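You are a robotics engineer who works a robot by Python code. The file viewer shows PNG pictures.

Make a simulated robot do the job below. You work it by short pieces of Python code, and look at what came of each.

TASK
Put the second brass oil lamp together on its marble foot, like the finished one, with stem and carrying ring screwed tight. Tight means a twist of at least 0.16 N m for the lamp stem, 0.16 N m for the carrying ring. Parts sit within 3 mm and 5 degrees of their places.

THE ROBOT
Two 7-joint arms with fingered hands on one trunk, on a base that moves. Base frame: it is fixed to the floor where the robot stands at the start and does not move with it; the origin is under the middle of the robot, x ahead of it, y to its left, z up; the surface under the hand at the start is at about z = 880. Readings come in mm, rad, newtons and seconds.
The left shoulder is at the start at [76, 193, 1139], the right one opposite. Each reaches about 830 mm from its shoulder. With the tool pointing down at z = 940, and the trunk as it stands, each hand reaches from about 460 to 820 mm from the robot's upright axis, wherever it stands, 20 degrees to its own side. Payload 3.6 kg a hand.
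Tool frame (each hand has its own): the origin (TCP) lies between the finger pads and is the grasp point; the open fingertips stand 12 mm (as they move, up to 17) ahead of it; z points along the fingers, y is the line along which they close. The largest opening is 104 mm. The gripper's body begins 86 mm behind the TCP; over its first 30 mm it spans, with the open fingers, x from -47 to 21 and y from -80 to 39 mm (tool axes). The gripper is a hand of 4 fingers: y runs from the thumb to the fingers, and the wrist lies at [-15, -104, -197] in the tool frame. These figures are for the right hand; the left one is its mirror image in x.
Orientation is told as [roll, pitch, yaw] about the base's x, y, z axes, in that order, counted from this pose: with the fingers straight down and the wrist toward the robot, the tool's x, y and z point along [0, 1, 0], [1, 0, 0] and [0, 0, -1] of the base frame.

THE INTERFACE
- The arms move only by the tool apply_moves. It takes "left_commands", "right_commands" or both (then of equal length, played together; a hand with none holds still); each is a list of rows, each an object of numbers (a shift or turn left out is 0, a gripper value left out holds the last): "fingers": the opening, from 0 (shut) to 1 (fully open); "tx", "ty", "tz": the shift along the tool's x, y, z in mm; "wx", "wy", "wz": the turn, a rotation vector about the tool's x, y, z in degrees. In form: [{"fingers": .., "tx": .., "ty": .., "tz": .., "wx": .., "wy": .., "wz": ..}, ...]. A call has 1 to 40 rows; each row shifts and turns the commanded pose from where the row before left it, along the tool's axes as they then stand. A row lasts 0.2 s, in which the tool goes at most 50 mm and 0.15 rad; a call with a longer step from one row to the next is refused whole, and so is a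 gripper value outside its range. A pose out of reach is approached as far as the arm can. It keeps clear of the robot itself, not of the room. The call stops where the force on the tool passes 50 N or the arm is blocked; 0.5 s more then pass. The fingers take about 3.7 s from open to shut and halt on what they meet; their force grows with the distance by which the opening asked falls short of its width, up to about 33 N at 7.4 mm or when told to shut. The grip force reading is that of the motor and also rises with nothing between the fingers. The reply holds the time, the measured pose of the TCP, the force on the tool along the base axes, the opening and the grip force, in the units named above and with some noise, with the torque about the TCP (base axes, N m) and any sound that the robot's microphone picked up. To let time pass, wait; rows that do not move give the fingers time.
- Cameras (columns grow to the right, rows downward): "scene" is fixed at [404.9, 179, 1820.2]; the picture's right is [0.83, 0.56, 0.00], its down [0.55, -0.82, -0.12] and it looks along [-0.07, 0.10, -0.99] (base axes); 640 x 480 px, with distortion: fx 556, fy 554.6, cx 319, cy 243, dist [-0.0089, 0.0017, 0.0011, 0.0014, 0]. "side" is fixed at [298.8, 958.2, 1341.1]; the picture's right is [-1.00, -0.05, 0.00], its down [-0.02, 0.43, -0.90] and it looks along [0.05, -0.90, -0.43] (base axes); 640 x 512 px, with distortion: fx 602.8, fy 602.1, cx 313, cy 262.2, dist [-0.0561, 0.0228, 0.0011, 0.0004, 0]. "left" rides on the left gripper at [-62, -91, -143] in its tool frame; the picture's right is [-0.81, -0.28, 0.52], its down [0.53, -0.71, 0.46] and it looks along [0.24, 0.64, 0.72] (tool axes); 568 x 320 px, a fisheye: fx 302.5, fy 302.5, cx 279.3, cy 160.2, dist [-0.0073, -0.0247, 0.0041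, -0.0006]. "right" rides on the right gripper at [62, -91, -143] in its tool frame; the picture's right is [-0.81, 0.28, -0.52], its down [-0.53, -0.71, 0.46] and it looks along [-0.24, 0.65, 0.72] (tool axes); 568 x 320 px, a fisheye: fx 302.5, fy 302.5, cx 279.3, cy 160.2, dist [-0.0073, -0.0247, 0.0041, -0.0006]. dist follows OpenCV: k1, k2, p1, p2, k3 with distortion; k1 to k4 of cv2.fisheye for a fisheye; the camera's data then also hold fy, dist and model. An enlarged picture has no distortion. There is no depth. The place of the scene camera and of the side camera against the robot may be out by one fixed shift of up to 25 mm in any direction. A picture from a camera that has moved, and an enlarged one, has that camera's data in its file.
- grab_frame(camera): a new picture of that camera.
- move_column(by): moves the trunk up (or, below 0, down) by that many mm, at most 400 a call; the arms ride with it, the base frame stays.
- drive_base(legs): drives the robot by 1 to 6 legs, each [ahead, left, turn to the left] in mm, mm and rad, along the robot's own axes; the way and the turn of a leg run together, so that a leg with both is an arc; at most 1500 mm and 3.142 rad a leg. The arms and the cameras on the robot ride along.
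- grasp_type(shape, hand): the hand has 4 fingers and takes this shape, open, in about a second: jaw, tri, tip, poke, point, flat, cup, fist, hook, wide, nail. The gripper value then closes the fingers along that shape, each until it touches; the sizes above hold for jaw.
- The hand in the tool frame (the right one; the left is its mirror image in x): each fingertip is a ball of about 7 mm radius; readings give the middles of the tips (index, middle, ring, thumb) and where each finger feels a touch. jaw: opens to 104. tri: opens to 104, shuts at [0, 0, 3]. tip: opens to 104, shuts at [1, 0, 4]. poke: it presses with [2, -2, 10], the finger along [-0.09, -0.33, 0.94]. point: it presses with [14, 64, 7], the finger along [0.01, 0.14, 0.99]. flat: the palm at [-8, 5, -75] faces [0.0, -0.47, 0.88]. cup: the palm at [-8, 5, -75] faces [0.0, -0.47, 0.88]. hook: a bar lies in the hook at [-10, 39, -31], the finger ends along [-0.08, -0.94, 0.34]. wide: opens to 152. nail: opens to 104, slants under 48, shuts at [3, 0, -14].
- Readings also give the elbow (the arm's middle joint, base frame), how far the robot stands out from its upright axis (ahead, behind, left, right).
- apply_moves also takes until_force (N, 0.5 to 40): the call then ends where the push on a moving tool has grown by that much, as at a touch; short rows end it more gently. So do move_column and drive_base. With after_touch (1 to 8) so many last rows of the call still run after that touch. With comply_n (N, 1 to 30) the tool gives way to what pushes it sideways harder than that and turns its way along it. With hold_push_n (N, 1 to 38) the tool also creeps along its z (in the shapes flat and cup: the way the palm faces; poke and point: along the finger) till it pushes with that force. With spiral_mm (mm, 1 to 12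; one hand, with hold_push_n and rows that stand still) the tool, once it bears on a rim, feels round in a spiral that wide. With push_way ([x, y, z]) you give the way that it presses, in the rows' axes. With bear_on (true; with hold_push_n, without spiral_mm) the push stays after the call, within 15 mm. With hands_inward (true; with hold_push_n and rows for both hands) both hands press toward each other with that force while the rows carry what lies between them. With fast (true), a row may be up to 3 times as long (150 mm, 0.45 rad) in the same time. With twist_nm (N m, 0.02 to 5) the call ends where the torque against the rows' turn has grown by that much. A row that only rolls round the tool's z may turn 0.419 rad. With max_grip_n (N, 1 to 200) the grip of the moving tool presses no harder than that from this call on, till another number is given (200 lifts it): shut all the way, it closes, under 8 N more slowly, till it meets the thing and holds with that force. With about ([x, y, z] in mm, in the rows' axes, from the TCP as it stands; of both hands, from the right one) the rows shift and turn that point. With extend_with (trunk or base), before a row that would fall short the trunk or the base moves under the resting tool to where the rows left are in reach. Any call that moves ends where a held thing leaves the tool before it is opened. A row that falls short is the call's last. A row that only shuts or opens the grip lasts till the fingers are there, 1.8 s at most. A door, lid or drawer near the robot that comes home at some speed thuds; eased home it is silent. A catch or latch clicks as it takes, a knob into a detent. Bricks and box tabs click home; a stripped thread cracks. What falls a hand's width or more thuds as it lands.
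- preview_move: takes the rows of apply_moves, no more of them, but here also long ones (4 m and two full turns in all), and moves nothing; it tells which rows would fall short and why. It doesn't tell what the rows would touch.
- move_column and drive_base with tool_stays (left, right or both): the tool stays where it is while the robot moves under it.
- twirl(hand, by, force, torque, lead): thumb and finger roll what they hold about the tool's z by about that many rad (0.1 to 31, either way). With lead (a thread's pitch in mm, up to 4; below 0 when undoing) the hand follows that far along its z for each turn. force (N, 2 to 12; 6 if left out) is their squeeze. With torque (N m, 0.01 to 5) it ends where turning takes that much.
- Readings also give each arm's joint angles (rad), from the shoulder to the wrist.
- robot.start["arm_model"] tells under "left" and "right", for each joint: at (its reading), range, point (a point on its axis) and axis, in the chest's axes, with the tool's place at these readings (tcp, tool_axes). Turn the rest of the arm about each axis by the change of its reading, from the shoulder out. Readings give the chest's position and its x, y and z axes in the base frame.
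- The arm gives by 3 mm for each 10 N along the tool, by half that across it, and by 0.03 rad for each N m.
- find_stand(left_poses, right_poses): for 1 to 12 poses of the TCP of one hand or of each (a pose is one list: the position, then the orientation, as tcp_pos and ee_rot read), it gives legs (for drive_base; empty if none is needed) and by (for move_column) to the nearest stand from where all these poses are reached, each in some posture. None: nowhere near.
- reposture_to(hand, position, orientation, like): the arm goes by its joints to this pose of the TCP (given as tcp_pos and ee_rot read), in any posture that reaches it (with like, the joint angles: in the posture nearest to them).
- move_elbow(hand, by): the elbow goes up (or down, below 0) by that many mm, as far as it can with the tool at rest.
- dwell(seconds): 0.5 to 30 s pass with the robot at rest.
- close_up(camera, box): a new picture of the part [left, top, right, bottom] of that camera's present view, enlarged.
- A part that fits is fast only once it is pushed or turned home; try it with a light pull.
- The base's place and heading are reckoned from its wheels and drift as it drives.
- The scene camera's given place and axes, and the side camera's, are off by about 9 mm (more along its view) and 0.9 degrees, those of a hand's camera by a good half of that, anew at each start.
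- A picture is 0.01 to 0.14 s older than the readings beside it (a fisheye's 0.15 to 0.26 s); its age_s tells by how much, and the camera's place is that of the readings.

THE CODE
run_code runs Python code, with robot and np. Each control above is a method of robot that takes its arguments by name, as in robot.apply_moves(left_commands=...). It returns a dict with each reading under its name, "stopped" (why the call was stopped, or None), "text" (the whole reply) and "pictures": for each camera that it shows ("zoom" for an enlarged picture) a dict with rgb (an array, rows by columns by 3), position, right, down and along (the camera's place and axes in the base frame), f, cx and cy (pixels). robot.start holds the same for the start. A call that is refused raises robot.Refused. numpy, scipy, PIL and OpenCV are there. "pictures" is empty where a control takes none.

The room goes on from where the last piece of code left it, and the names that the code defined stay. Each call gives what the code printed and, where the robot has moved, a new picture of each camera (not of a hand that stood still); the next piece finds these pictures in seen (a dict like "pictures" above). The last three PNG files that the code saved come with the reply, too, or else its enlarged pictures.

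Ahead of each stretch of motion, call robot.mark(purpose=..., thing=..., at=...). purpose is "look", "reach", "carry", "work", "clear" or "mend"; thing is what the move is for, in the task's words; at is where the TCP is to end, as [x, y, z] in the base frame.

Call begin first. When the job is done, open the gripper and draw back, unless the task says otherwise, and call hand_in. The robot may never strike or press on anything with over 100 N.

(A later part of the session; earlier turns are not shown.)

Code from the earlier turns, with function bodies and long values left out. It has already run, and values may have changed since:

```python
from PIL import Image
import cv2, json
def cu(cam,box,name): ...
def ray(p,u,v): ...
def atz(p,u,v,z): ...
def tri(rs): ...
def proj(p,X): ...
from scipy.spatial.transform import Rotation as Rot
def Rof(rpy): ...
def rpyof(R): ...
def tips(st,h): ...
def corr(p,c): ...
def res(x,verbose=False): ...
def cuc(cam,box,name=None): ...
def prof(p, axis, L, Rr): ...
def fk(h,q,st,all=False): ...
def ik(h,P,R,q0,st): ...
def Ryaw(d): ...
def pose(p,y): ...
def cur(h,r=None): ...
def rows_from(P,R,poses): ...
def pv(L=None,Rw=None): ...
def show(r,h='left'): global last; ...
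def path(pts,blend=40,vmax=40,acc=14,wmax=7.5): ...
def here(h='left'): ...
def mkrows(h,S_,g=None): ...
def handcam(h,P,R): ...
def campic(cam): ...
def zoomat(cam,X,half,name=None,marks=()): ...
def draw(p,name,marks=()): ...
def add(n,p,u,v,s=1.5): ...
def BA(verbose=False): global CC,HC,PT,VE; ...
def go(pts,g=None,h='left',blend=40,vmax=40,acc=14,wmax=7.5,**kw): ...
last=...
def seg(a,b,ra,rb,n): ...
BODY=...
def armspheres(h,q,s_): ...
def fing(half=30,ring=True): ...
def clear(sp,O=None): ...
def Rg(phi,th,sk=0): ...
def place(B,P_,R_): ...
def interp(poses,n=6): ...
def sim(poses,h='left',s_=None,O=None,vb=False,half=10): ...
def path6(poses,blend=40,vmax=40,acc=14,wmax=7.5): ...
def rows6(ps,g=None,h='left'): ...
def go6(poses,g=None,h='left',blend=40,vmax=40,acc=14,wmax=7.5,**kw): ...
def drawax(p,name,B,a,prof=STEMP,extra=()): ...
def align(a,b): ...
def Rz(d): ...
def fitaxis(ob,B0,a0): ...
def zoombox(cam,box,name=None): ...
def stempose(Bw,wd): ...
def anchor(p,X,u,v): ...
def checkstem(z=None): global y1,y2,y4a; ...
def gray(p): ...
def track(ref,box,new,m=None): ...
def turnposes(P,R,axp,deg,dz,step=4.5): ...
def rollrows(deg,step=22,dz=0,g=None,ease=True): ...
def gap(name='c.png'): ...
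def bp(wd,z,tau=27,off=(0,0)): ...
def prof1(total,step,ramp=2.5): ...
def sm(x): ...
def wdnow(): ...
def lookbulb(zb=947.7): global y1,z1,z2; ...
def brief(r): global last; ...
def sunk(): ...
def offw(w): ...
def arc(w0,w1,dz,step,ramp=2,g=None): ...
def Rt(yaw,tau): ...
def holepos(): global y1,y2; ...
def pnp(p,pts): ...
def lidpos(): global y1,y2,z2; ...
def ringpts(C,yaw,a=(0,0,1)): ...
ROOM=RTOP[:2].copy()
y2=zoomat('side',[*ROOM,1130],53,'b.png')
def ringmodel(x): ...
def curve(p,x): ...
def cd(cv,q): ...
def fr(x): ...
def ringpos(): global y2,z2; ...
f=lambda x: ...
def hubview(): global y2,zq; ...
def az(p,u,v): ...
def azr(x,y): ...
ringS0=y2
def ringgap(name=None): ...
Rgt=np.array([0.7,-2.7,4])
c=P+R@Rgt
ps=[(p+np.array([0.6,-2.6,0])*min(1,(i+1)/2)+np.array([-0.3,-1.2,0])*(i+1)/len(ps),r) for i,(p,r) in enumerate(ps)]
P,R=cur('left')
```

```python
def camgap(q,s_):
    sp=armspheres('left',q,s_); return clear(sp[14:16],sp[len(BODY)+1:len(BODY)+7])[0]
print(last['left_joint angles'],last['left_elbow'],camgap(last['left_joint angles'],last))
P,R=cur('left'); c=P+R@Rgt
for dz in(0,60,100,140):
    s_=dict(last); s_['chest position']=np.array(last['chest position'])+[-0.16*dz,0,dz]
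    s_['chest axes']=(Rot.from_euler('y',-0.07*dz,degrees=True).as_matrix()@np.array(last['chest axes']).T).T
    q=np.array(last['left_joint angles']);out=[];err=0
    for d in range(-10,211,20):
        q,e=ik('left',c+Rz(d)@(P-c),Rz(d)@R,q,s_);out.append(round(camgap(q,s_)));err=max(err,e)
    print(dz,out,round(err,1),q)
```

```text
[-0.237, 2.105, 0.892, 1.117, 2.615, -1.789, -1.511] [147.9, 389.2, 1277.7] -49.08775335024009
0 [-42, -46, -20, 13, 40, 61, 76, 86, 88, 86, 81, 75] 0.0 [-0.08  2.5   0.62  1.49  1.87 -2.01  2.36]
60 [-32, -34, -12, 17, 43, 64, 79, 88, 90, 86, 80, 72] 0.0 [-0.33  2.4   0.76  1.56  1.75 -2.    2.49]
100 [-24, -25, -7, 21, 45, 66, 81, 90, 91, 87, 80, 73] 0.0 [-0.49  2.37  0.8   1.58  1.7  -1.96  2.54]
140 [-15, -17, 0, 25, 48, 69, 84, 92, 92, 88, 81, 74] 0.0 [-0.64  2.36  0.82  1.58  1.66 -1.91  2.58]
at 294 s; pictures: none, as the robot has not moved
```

```python
for dz in(0,80,110,140):
    s_=dict(last); s_['chest position']=np.array(last['chest position'])+[-0.16*dz,0,dz]
    s_['chest axes']=(Rot.from_euler('y',-0.07*dz,degrees=True).as_matrix()@np.array(last['chest axes']).T).T
    q=np.array(last['left_joint angles']);out=[]
    for y in list(range(-65,-34,10))+list(range(-20,121,20))+[130,135,140,145,150]:
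        d=y+94.5;q,e=ik('left',c+Rz(d)@(P-c),Rz(d)@R,q,s_)
        if y<-30 or y>=120: out.append((y,round(camgap(q,s_)),round(float(e),1)))
    print(dz,out,q)
```

```text
0 [(-65, -20, 0.0), (-55, -4, 0.0), (-45, 12, 0.0), (-35, 27, 0.0), (120, 74, 0.0), (130, 72, 7.0), (135, 70, 12.1), (140, 69, 16.8), (145, 67, 21.1), (150, 65, 24.8)] [-0.09  2.57  0.43  1.32  2.21 -2.01  2.77]
80 [(-65, -10, 0.0), (-55, 4, 0.0), (-45, 19, 0.0), (-35, 32, 0.0), (120, 72, 0.0), (130, 68, 0.0), (135, 67, 0.0), (140, 66, 0.0), (145, 64, 0.0), (150, 63, 0.0)] [-0.44  2.56  0.54  1.23  2.15 -2.01  2.83]
110 [(-65, -5, 0.0), (-55, 8, 0.0), (-45, 22, 0.0), (-35, 34, 0.0), (120, 72, 0.0), (130, 68, 0.0), (135, 66, 0.0), (140, 64, 0.0), (145, 63, 0.0), (150, 61, 0.0)] [-0.57  2.5   0.66  1.24  2.07 -2.01  2.88]
140 [(-65, 0, 0.0), (-55, 12, 0.0), (-45, 25, 0.0), (-35, 36, 0.0), (120, 73, 0.0), (130, 69, 0.0), (135, 67, 0.0), (140, 65, 0.0), (145, 63, 0.0), (150, 60, 0.0)] [-0.71  2.47  0.76  1.24  2.   -2.    2.92]
at 294 s; pictures: none, as the robot has not moved
```

```python
Pe,Re=cur('left'); ce=Pe+Re@Rgt; YE=-94.5
offp=[np.polyfit([95,5,-95],v,2) for v in([0,0.7,0.4],[0,-2.7,-3.6])]
def offy(y): return np.array([np.polyval(offp[0],y),np.polyval(offp[1],y),0])
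def rp(y,dz=0):
    d=y-YE; return ce+Rz(d)@(Pe-ce)+offy(y)-offy(YE)+[0,0,dz],Rz(d)@Re
def rarc(y0,y1,dz,step,ramp=2):
    return rows_from(*rp(y0),[rp(y0+(y1-y0)*u,dz*u) for u in prof1(y1-y0,step,ramp)])
show(robot.apply_moves(left_commands=[{'fingers':0.52}]))
g0=ringgap('b.png')
if last['left_gripper_width']<45: show(robot.apply_moves(left_commands=[{'fingers':0.52}]))
show(robot.apply_moves(left_commands=rarc(YE,96,0.4,15),fast=True))
ringgap(); zA=zoombox('left',[220,140,390,310])
show(robot.move_column(by=110,tool_stays='left')); print(last['chest position'],last['left_joint angles'])
ringgap('c.png'); z2=zoombox('left',[220,140,390,310]); Image.fromarray(np.hstack([zA['rgb'],z2['rgb']])).save('a.png')
print(track(zA,(200,180,400,350),z2))
```

```text
t 295.3 stopped: None
 pos [402.5, 306.6, 1158.3] rpy [  1.32  -3.32 -94.48] F [0.6, 0.2, 0.0] M [-0.02, 0.01, -0.01] w 52.9 gf 0.0
 tips [[-8.7, 33.8, 4.7], [9.0, 34.0, 4.2], [24.3, -7.2, -55.4], [0.2, -35.1, 3.0]]
  > left_mean force: [0.31, 0.05, 0.64]
  > left joints allow a turn about the tool's z of: [0.349, -4.014]
  ring gap 3.95 [1.76 6.55] 0.98
t 298.5 stopped: None
 pos [405.5, 315.8, 1160.5] rpy [ 1.38 -3.32 96.09] F [-0.5, -0.4, -0.2] M [0.0, 0.02, 0.0] w 53.6 gf 0.1
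 tips [[-8.7, 33.8, 4.7], [9.0, 34.0, 4.2], [25.2, -6.9, -55.0], [0.2, -35.1, 3.0]]
  > left joints allow a turn about the tool's z of: [3.665, -0.524]
  ring gap 3.95 [1.75 6.54] 0.98
t 300.9 stopped: None
 pos [405.6, 315.3, 1159.4] rpy [ 1.49 -3.38 95.8 ] F [0.1, 0.1, -0.5] M [-0.03, 0.01, 0.0] w 53.6 gf 0.0
 tips [[-8.7, 33.8, 4.7], [9.0, 34.0, 4.2], [25.2, -6.9, -55.0], [0.2, -35.1, 3.0]]
  > the right hand was carried 50.0 mm aside
[-48.8, -62.1, 1284.6] [-0.492, 2.461, 0.55, 1.665, 1.651, -1.641, 2.288]
  ring gap 3.94 [1.87 6.6 ] 0.98
(array([-1.55, -0.82], dtype=float32), 0.9222843050956726)
at 301 s; pictures: scene, right, left, side, b.png, c.png, a.png
```

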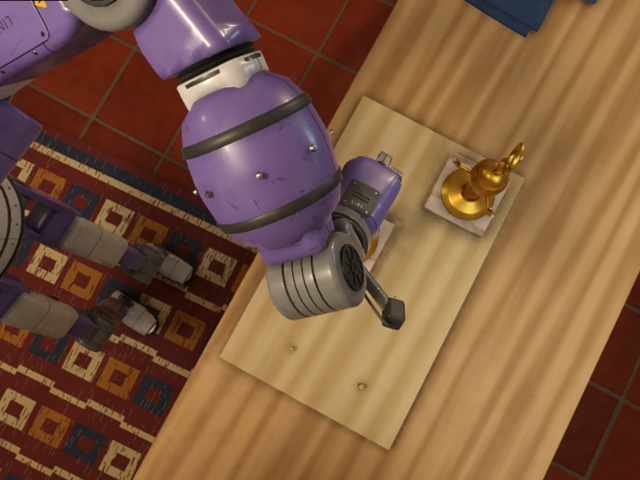

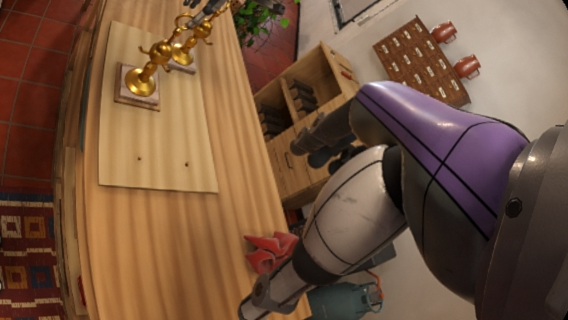

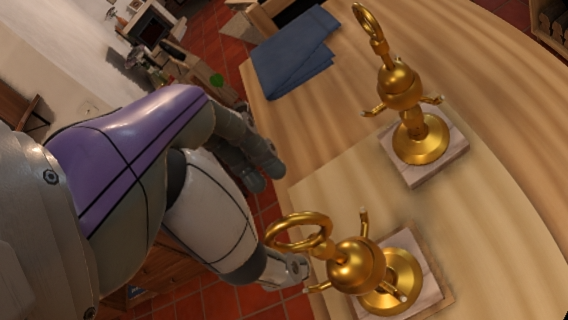

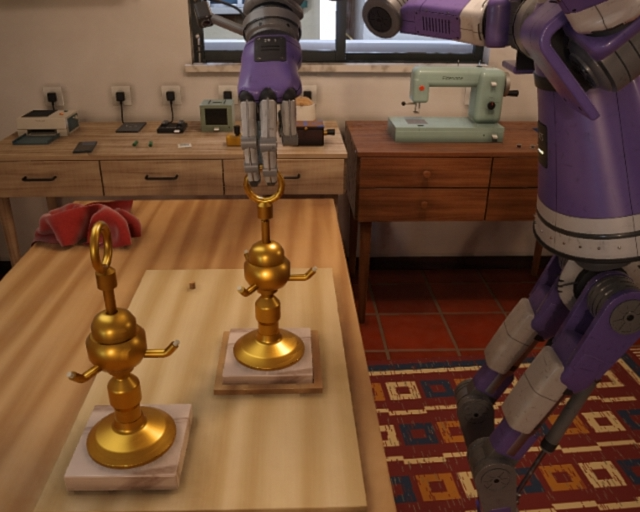

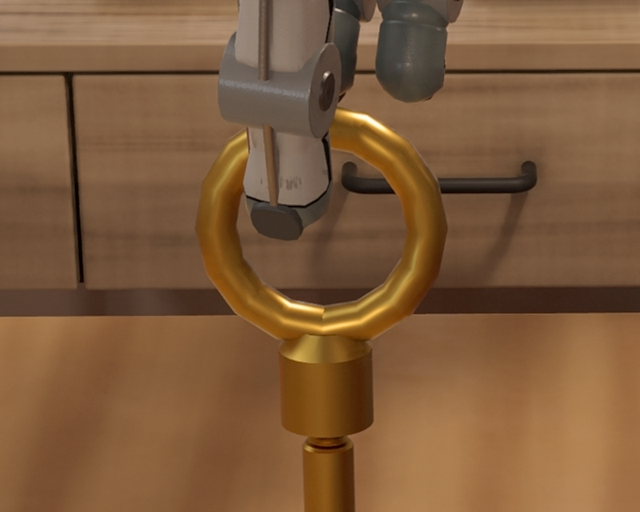

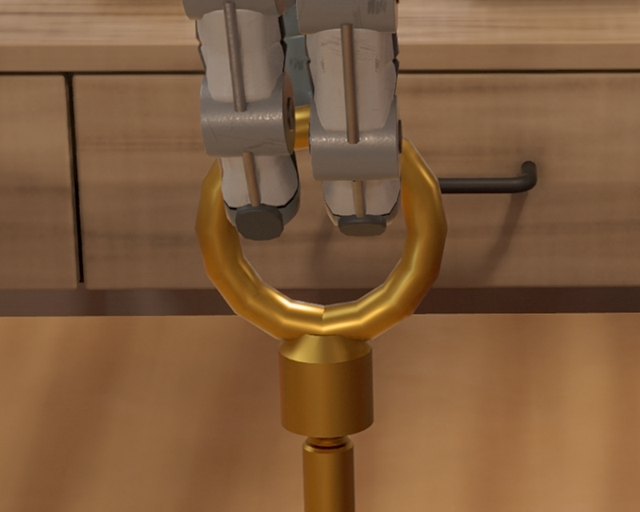

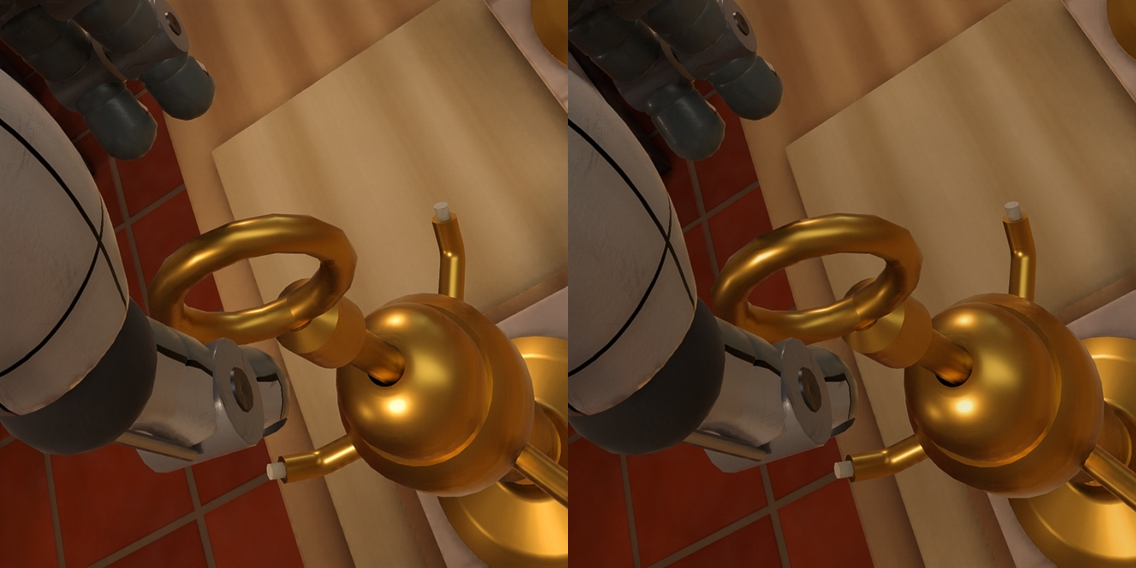

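```python
P,R=cur('left'); cax=P+R@[0.2,-5.3,4]+[0,0,0.5]; Rgt=np.array([0.2,-2.2,4]); print(cax)
def offy(y): return np.zeros(3)
def rp(y,dz=0):
    R_=Ryaw(y); return cax+offy(y)+[0,0,dz]-R_@Rgt,R_
t=pv(rows6([rp(96)])+rarc(96,-45,-0.5,15)+rarc(-45,146,0,15));print(t)
if t.startswith('every'):
    show(robot.apply_moves(left_commands=rows6([rp(96)],0.25)+[{'fingers':0},{},{}],max_grip_n=7))
    z2=zoombox('left',[220,140,390,310],'a.png')
    if last['left_gripper_force']>3:
        show(robot.apply_moves(left_commands=rarc(96,-45,-0.45,8.3)+[{},{}],twist_nm=0.12))
ringgap('b.png'); z2=zoombox('left',[220,140,390,310],'c.png')
```

```text
[ 405.81  310.24 1155.6 ]
every row is in reach
t 303.6 stopped: None
 pos [404.6, 313.1, 1160.4] rpy [-0.17 -0.17 95.97] F [0.0, 1.2, 0.6] M [0.0, 0.0, -0.01] w 2.2 gf 6.9
 tips [[-9.3, 4.6, 3.7], [9.5, 5.6, 4.3], [24.2, -6.4, -62.8], [-0.3, -13.2, 4.2]]
  > left_mean force: [-0.07, 1.08, 0.45]
  > left_touch: [[-8.7, 0.0, 5.4], [8.5, 1.1, 5.2], -, [0.2, -8.2, 4.0]]
  > left joints allow a turn about the tool's z of: [4.363, -1.222]
t 308.0 stopped: None
 pos [408.7, 307.3, 1159.8] rpy [  0.29  -0.23 -45.09] F [1.2, -2.4, -0.7] M [0.0, -0.04, 0.01] w 2.2 gf 6.9
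 tips [[-10.0, 6.2, 3.5], [9.1, 4.4, 4.5], [26.3, -4.1, -66.2], [-0.3, -13.2, 4.2]]
  > left_mean force: [1.65, -1.65, 0.53]
  > left_touch: [[-8.9, 0.8, 5.1], [8.1, -0.5, 4.3], -, [-0.4, -7.0, 4.4]]
  > left joints allow a turn about the tool's z of: [1.745, -3.491]
  ring gap 3.42 [3.13 9.12] 0.98
at 308 s; pictures: scene, left, side, a.png, b.png, c.png
```

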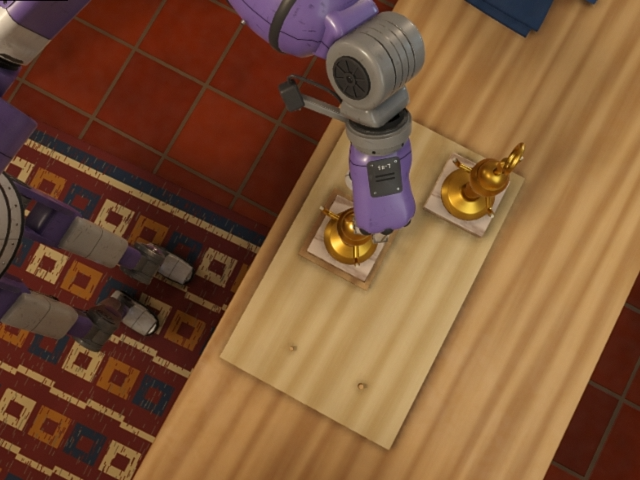

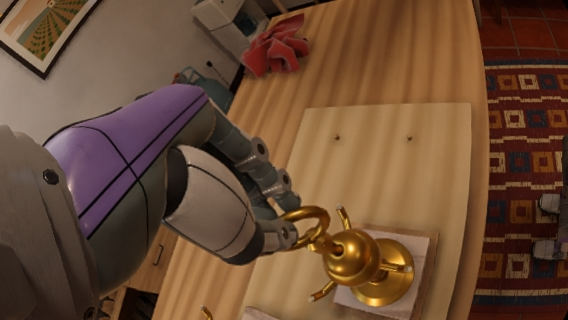

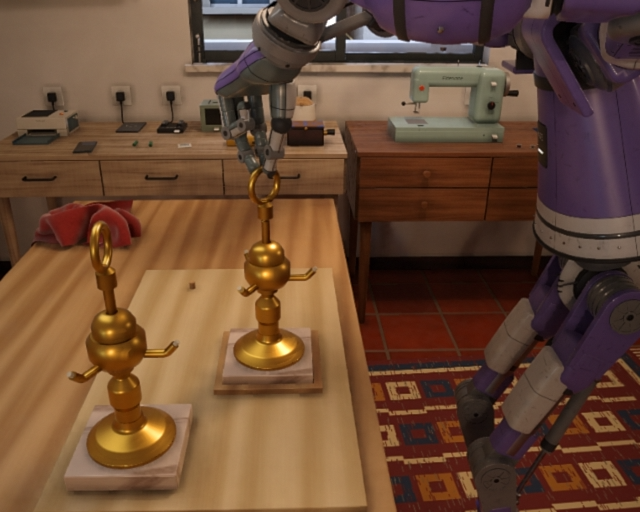

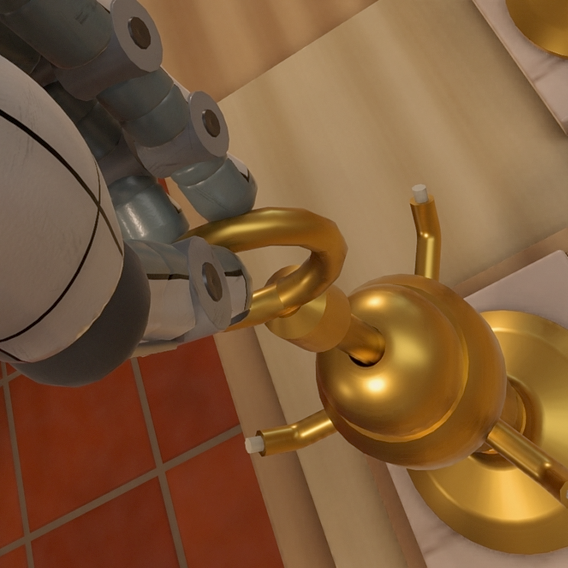

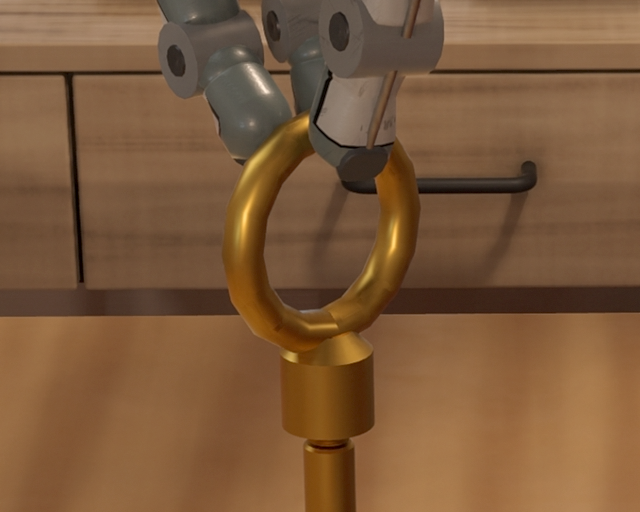

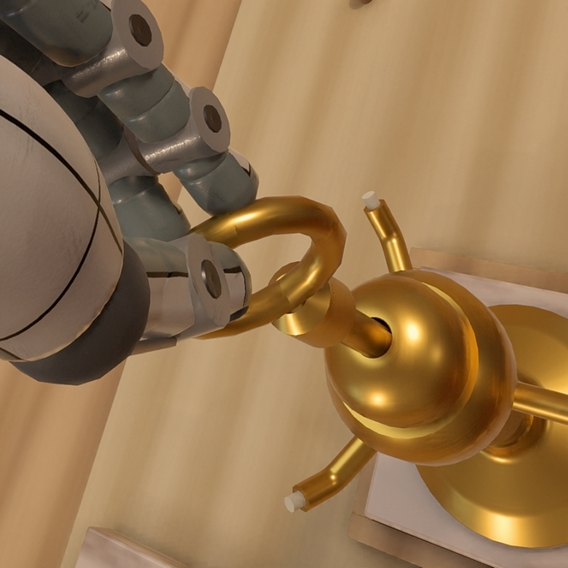

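```python
def offy(y): return np.array([np.interp(y,[-45,96,140],[1.0,0,-0.3]),np.interp(y,[-45,96,140],[-1.0,0.6,0.8]),0])
def shiftrow(v,y): 
    t=Ryaw(y).T@np.array(v,float); return {'tx':float(t[0]),'ty':float(t[1]),'tz':float(t[2])}
def b2(r):
    global last; last=r
    print('t',r['time_s'],r['stopped'] or '','pos',r['left_tcp_pos'],'yaw %.1f'%np.degrees(r['left_ee_rot'][2]),'F',r.get('left_mean force',r['left_ft_force']),'M',r['left_moment'],'w',r['left_gripper_width'],'gf',r['left_gripper_force'],[l for l in r['text'].split('\n') if 'sound' in l or 'heard' in l or 'reach' in l or 'touch' in l])
def back(y0=-45,y1=140,extra=(0,0,0)):
    rows=rarc(y0,y1,0,15); e=shiftrow(extra,y0)
    for k in e: rows[0][k]+=e[k]
    b2(robot.apply_moves(left_commands=[{'fingers':0.5}]+rows,fast=True))
def shut(n=7): b2(robot.apply_moves(left_commands=[{'fingers':0},{},{},{}],max_grip_n=n))
back(extra=(1,-1,0)); ringgap('b.png'); z2=zoombox('left',[220,140,390,310],'a.png')
if not last['stopped']:
    shut(); z2=zoombox('left',[220,140,390,310],'c.png'); print(last['left_joint angles'])
```

```text
t 312.6  pos [403.2, 314.1, 1159.8] yaw 140.2 F [-0.3, -0.5, -0.1] M [-0.01, -0.01, -0.03] w 51.8 gf 0.0 []
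  ring gap 3.48 [2.7  8.81] 0.98
t 315.7  pos [403.7, 313.7, 1159.9] yaw 140.1 F [0.33, -0.22, 0.19] M [-0.01, -0.03, 0.0] w 4.1 gf 7.4 ['left_touch: [[-7.0, 1.8, 5.1], [7.7, 1.2, 4.2], -, [0.2, -6.7, 4.0]]']
[-0.642, 2.564, 0.555, 1.264, 2.049, -1.848, 2.726]
at 316 s; pictures: scene, left, side, b.png, a.png, c.png
```

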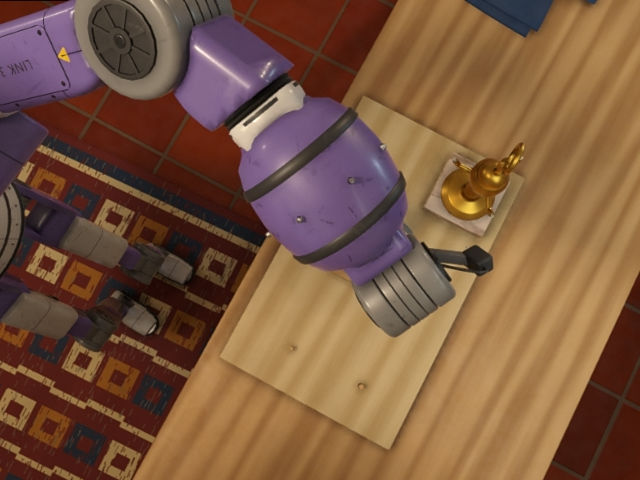

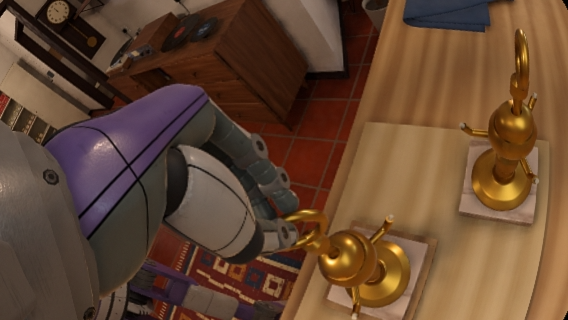

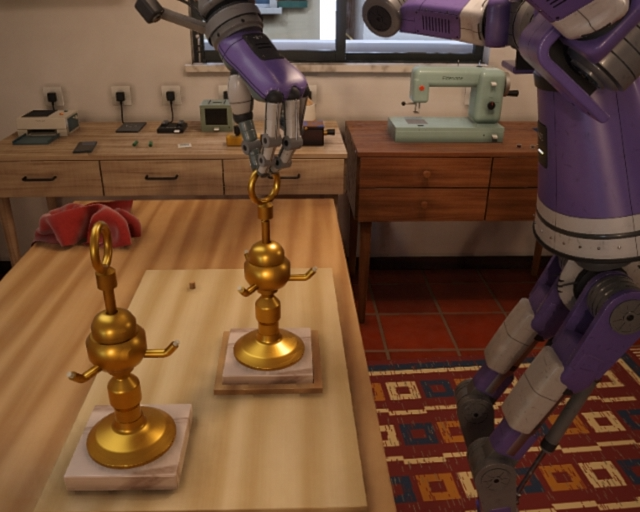

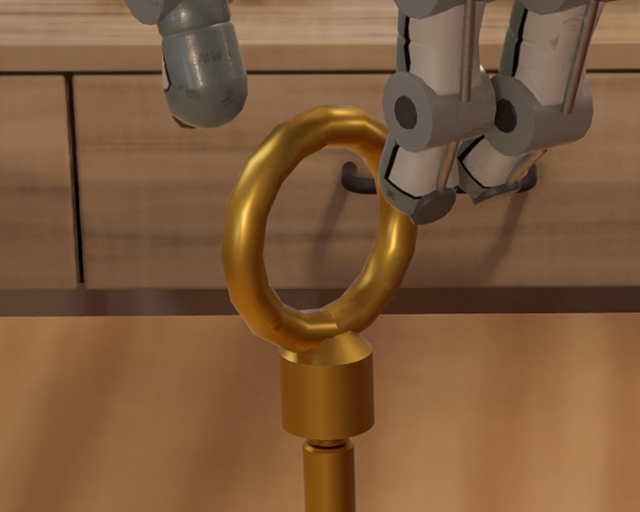

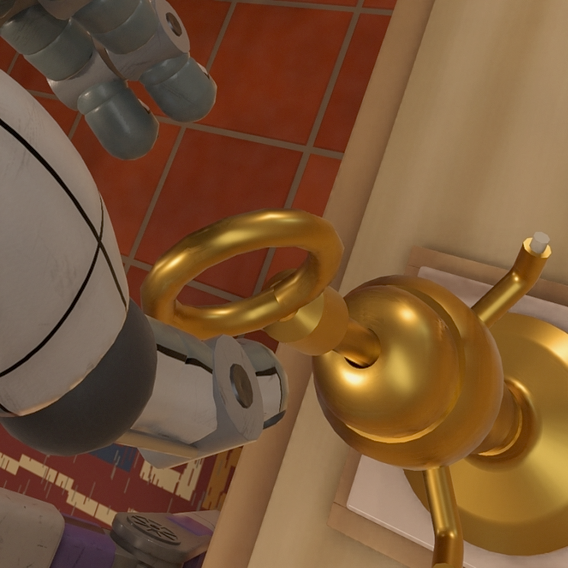

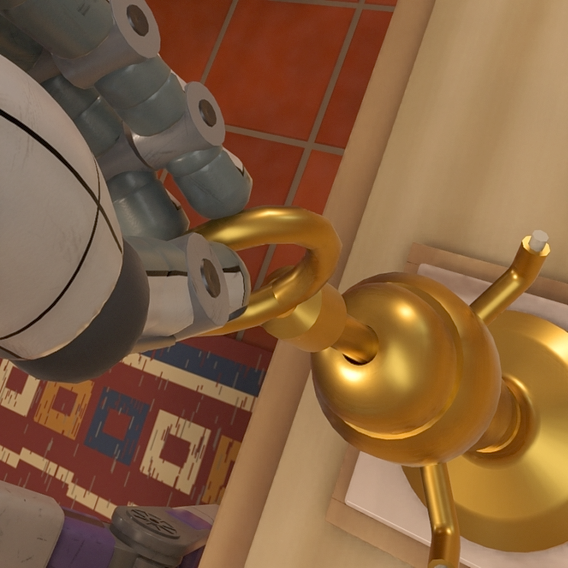

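```python
def ringwidth():
    y=zoomat('side',[*ROOM,1130],53); hsv=cv2.cvtColor(y['rgb'],cv2.COLOR_RGB2HSV)
    m=(cv2.GaussianBlur(hsv[205:280,150:500,1],(0,0),1.5)>195); cols=np.where(m.sum(0)>8)[0]; return int(cols.min()+150),int(cols.max()+150)
gp=3.48; print(ringwidth())
for k in range(4):
    b2(robot.apply_moves(left_commands=rarc(140,-45,-0.62,12,2.5),twist_nm=0.11,fast=True))
    if last['stopped']: break
    g=ringgap(); w_=ringwidth(); print('  width',w_)
    if not(0.3<gp-g<1.1) or abs(w_[1]-w_[0]-197)>25: break
    back()
    gp=ringgap()
    if last['stopped'] or gp<1.1: break
    shut()
    if last['left_gripper_force']<3: break
ringgap('b.png'); z2=zoombox('left',[220,140,390,310],'a.png')
```

```text
(223, 418)
t 319.7  pos [406.7, 306.9, 1160.8] yaw -44.7 F [-2.0, -1.8, 2.9] M [0.0, 0.0, 0.04] w 4.0 gf 5.1 ['left_touch: [[-8.6, 3.3, 7.1], [7.5, -0.4, 6.1], -, [2.2, -6.3, 4.7]]']
  ring gap 2.85 [ 2.09 11.89] 0.98
  width (239, 400)
  ring gap 2.85 [ 2.1 11.9] 0.98
at 320 s; pictures: scene, left, side, b.png, a.png
```

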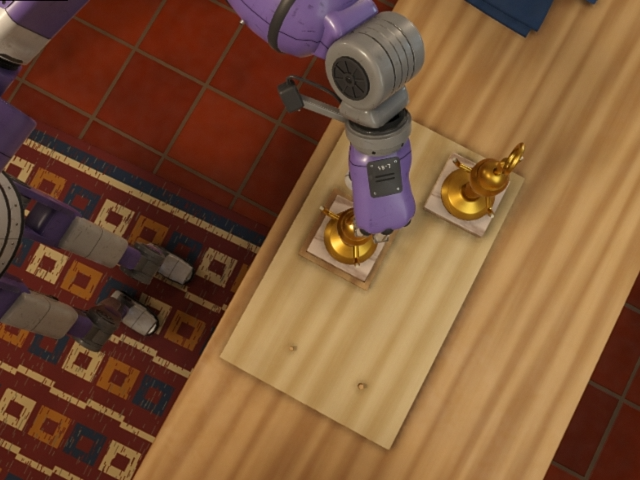

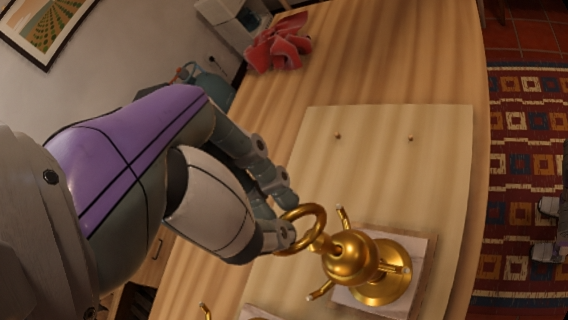

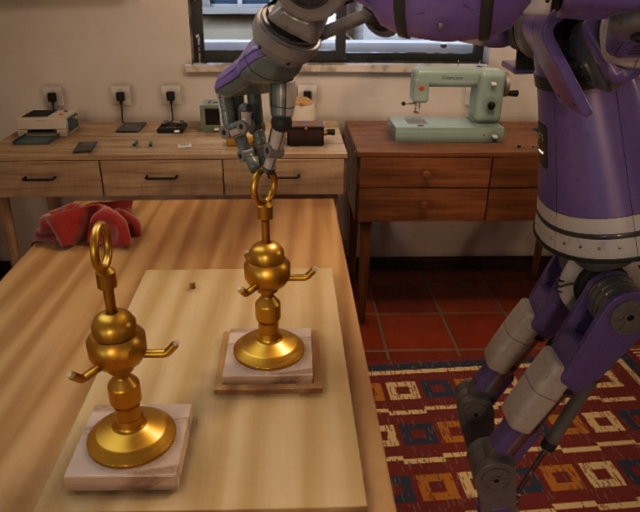

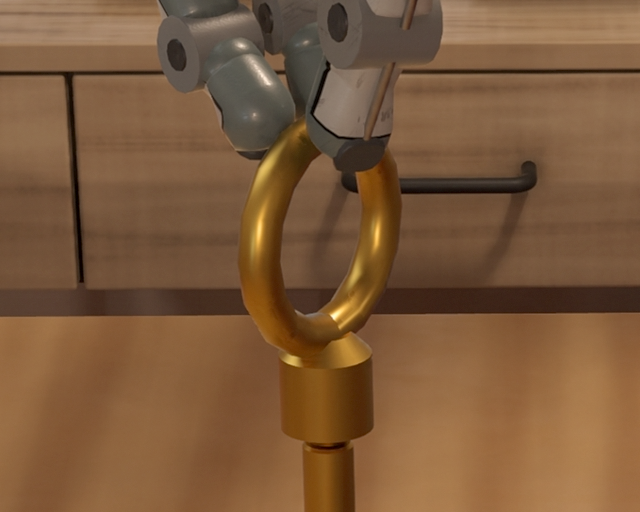

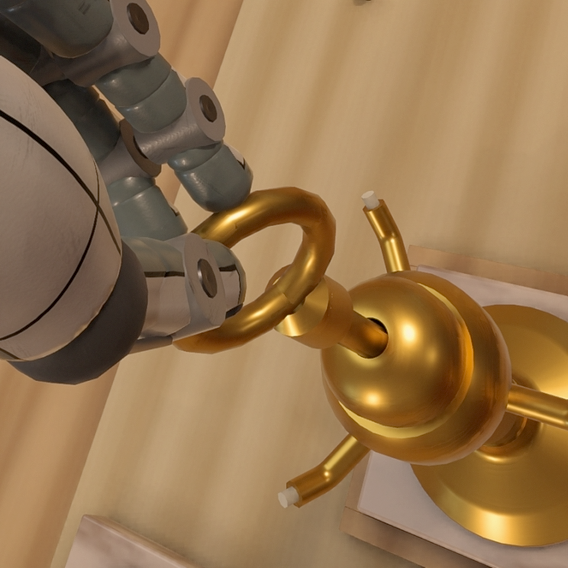

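```python
def ringyaw():
    a_,b_=ringwidth(); y=98.2+np.degrees(np.arccos(np.clip((b_-a_-40)/208,0,1))); print('  ring normal %.0f'%y); return y
b2(robot.apply_moves(left_commands=rarc(-45,-52,-0.5,5),twist_nm=0.11))
ry=ringyaw(); ys=float(np.clip(ry,136,146))
t=pv(rarc(-52,ys,-2,15));print(t)
if t.startswith('every') and ry<156:
    back(-52,ys,extra=(0,0,-2.0)); gp=ringgap(); ringyaw()
    shut(9); z2=zoombox('left',[220,140,390,310],'c.png')
    b2(robot.apply_moves(left_commands=rarc(ys,-48,-0.65,8.4),twist_nm=0.11))
ringgap('b.png'); ringyaw(); z2=zoombox('left',[220,140,390,310],'a.png'); print(last['left_fingertips'])
```

```text
t 320.5  pos [406.7, 306.7, 1160.7] yaw -51.7 F [-2.1, -1.9, 2.1] M [0.01, 0.02, 0.05] w 4.1 gf 4.8 ['left_touch: [[-9.4, 3.7, 7.5], [6.7, -1.0, 7.2], -, [1.2, -6.8, 4.9]]']
  ring normal 146
every row is in reach
t 325.5  pos [403.1, 312.4, 1158.2] yaw 146.0 F [-0.1, 0.0, 0.0] M [-0.04, -0.03, 0.03] w 51.4 gf 0.1 []
  ring gap 2.86 [ 2.89 11.83] 0.98
  ring normal 145
t 328.8  pos [403.0, 312.4, 1158.2] yaw 146.2 F [0.08, 0.16, 0.39] M [0.0, 0.01, 0.01] w 0.2 gf 9.1 ['left_touch: [[-7.9, 0.6, 4.7], [9.5, 0.7, 4.7], -, [-0.2, -8.3, 4.2]]']
t 334.2  pos [405.7, 307.6, 1157.1] yaw -47.7 F [0.8, -2.3, 2.7] M [-0.05, -0.01, 0.03] w 0.0 gf 9.1 ['left_touch: [[-7.9, 0.8, 6.1], [8.4, 1.3, 4.7], -, [-0.4, -6.9, 3.4]]']
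  ring gap 2.11 [ 3.42 15.47] 0.97
  ring normal 131
[[-7.9, 5.5, 5.0], [9.0, 6.6, 4.1], [24.8, -3.8, -66.0], [1.2, -11.9, 2.5]]
at 334 s; pictures: scene, left, side, c.png, b.png, a.png
```

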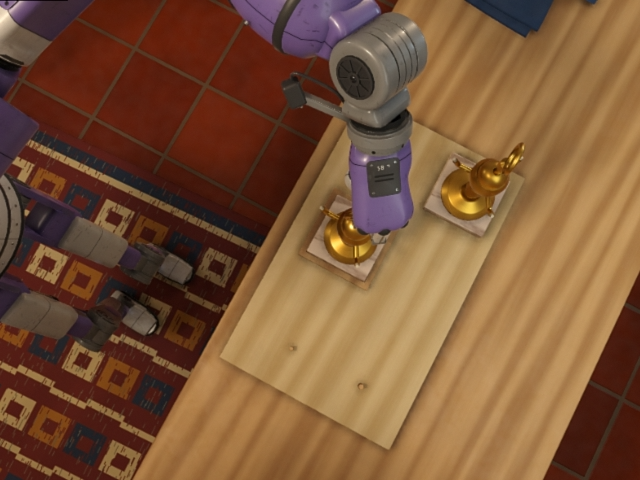

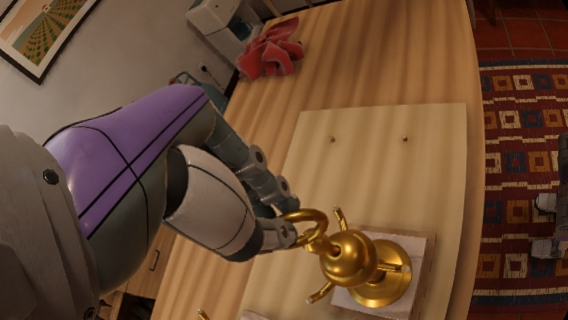

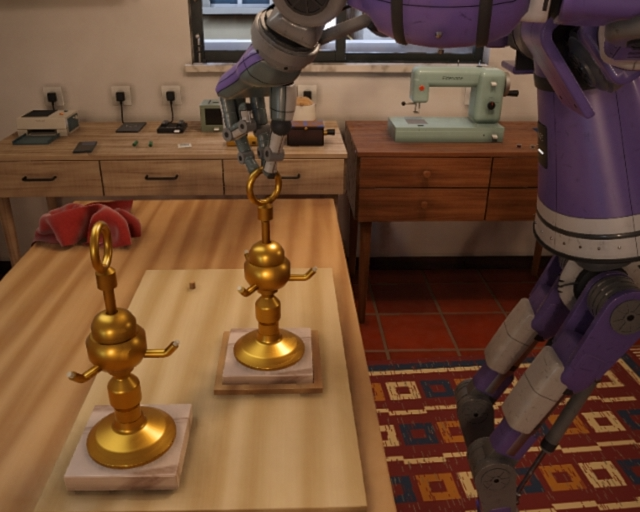

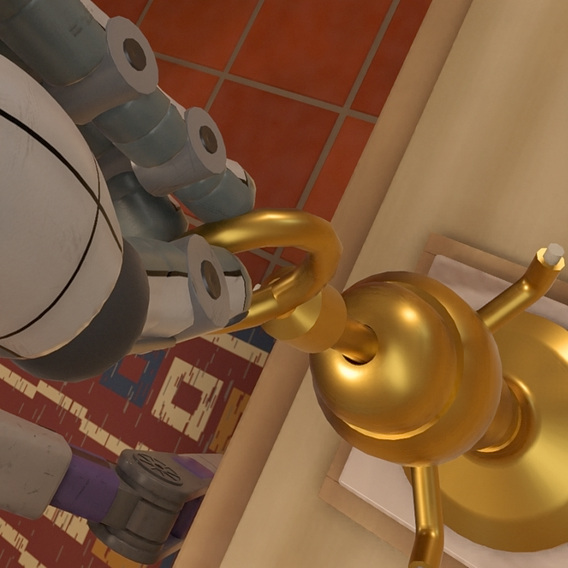

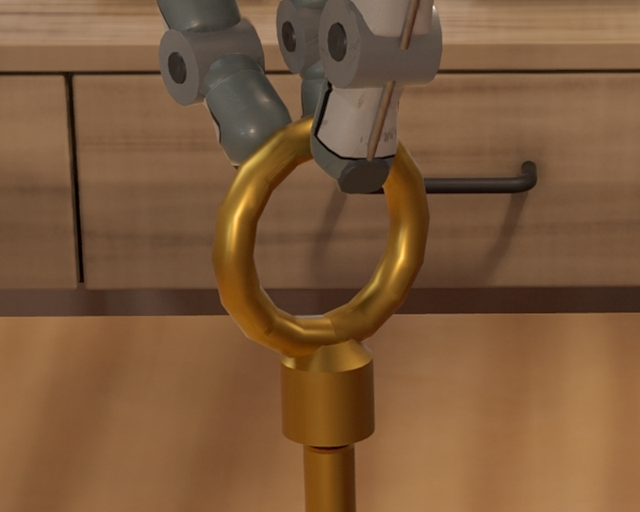

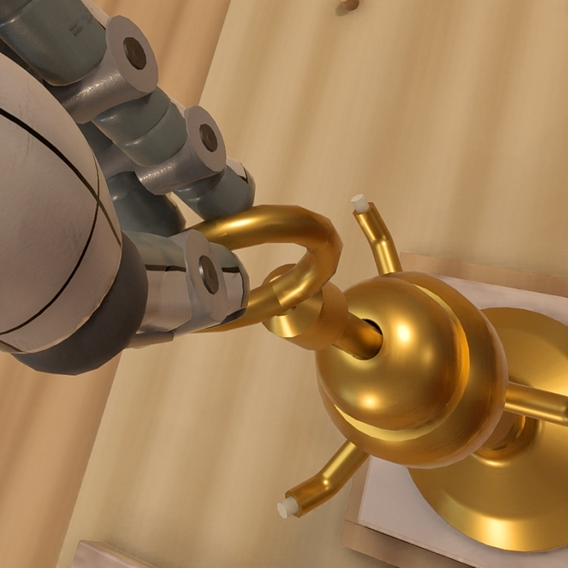

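```python
gp=2.11
for k in range(4):
    back(-48,132,extra=(0,-0.3 if k==0 else 0,0)); gp=ringgap(); ry=ringyaw()
    if last['stopped'] or abs(ry-132)>12: break
    shut(9)
    if last['left_gripper_force']<4: break
    b2(robot.apply_moves(left_commands=rarc(132,-48,-0.65,8.4 if gp>1.3 else 6),twist_nm=0.11))
    if last['stopped']: break
    g=ringgap(); ry=ringyaw()
    if not(0.3<gp-g<1.1) or abs(ry-132)>12: break
ringgap('b.png'); z2=zoombox('left',[220,140,390,310],'a.png'); print(last['left_fingertips'])
```

```text
t 338.6  pos [402.8, 313.6, 1157.7] yaw 132.3 F [0.9, -0.6, -0.2] M [0.03, 0.02, 0.01] w 51.8 gf 0.0 []
  ring gap 2.22 [ 3.59 14.93] 0.97
  ring normal 131
t 341.4  pos [403.3, 313.1, 1157.8] yaw 132.0 F [0.58, -0.51, 0.41] M [0.03, 0.02, -0.03] w 1.2 gf 8.9 ['left_touch: [[-7.9, 0.2, 5.0], [7.5, 0.2, 5.6], -, [-0.2, -6.8, 4.8]]']
t 346.5  pos [406.5, 307.4, 1158.6] yaw -47.8 F [0.1, 0.1, 2.6] M [-0.01, -0.01, 0.06] w 0.9 gf 9.1 ['left_touch: [[-8.6, 2.4, 5.7], [7.8, 0.2, 5.1], -, [0.3, -6.4, 3.9]]']
  ring gap 1.53 [ 3.44 18.27] 0.97
  ring normal 144
t 351.2  pos [402.9, 313.3, 1158.0] yaw 132.2 F [-0.4, -0.1, 0.0] M [-0.01, -0.01, -0.01] w 49.3 gf 0.0 []
  ring gap 1.58 [ 3.83 18.05] 0.97
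  ring normal 145
  ring gap 1.58 [ 3.83 18.05] 0.97
[[-8.8, 32.7, 3.5], [8.5, 32.9, 4.8], [24.2, -6.7, -55.8], [-0.4, -34.4, 3.3]]
at 351 s; pictures: scene, left, side, b.png, a.png
```

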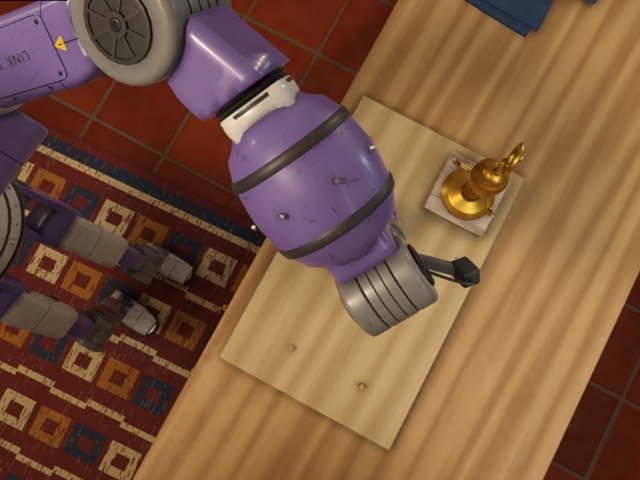

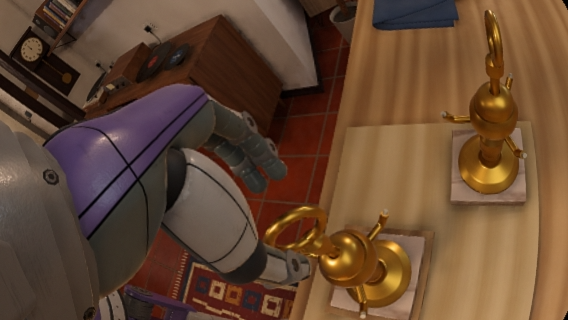

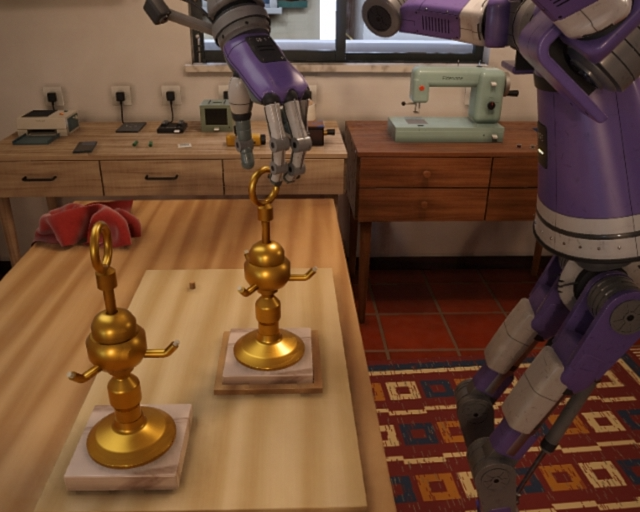

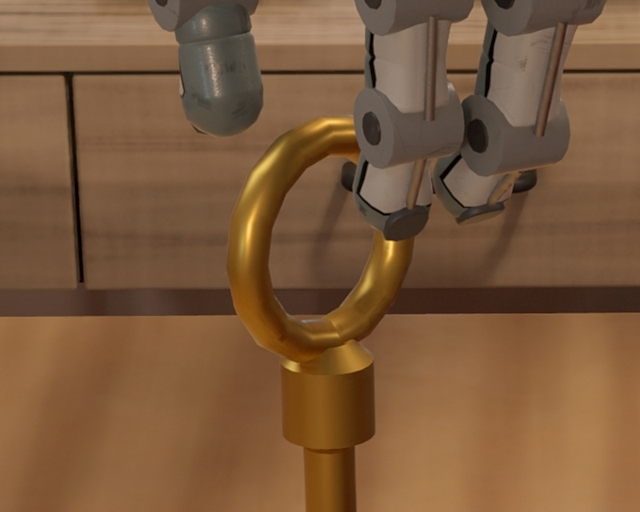

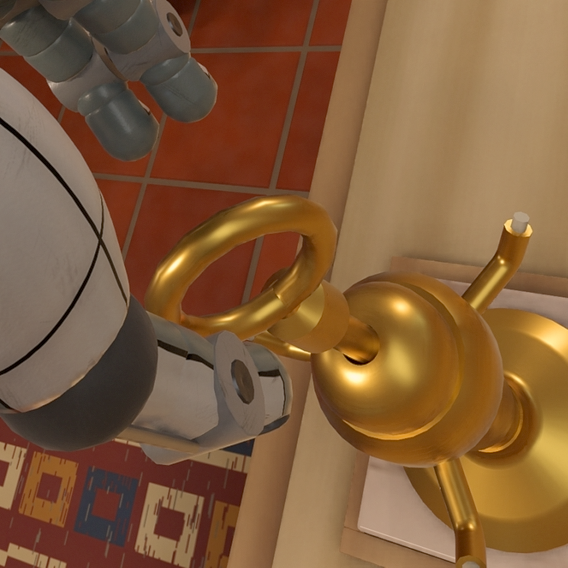

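```python
rows=rarc(132,143,-3.0,8)
for r_ in rows: r_['fingers']=0.25
b2(robot.apply_moves(left_commands=rows+[{'fingers':0},{},{},{}],max_grip_n=11)); print(last['left_fingertips'])
z2=zoombox('left',[220,140,390,310],'c.png')
if last['left_gripper_force']>4:
    b2(robot.apply_moves(left_commands=rarc(143,-48,-0.65,8),twist_nm=0.11))
ringgap('b.png'); ringyaw(); z2=zoombox('left',[220,140,390,310],'a.png'); print(last['left_fingertips'])
```

```text
t 355.0  pos [403.2, 312.7, 1154.4] yaw 143.2 F [0.54, -0.02, -0.04] M [0.03, 0.05, -0.01] w 4.9 gf 10.7 ['left_touch: [[-8.2, 0.0, 3.7], [9.6, 0.4, 2.8], -, [-0.4, -6.6, 1.0]]']
[[-7.2, 4.8, 4.4], [9.0, 5.7, 2.6], [25.0, -5.2, -65.1], [-0.5, -13.2, 1.4]]
t 360.3  pos [405.8, 307.6, 1151.9] yaw -47.7 F [-0.1, -2.3, -0.3] M [-0.02, -0.04, 0.03] w 3.8 gf 10.8 ['left_touch: [[-8.1, 2.0, 3.4], [9.2, 0.8, 2.7], -, [1.3, -6.5, 1.8]]']
  ring gap 0.79 [ 5.05 21.89] 0.97
  ring normal 137
[[-8.0, 7.1, 3.9], [9.0, 5.7, 2.6], [25.3, -4.2, -64.8], [1.4, -12.2, 2.4]]
at 360 s; pictures: scene, left, side, c.png, b.png, a.png
```

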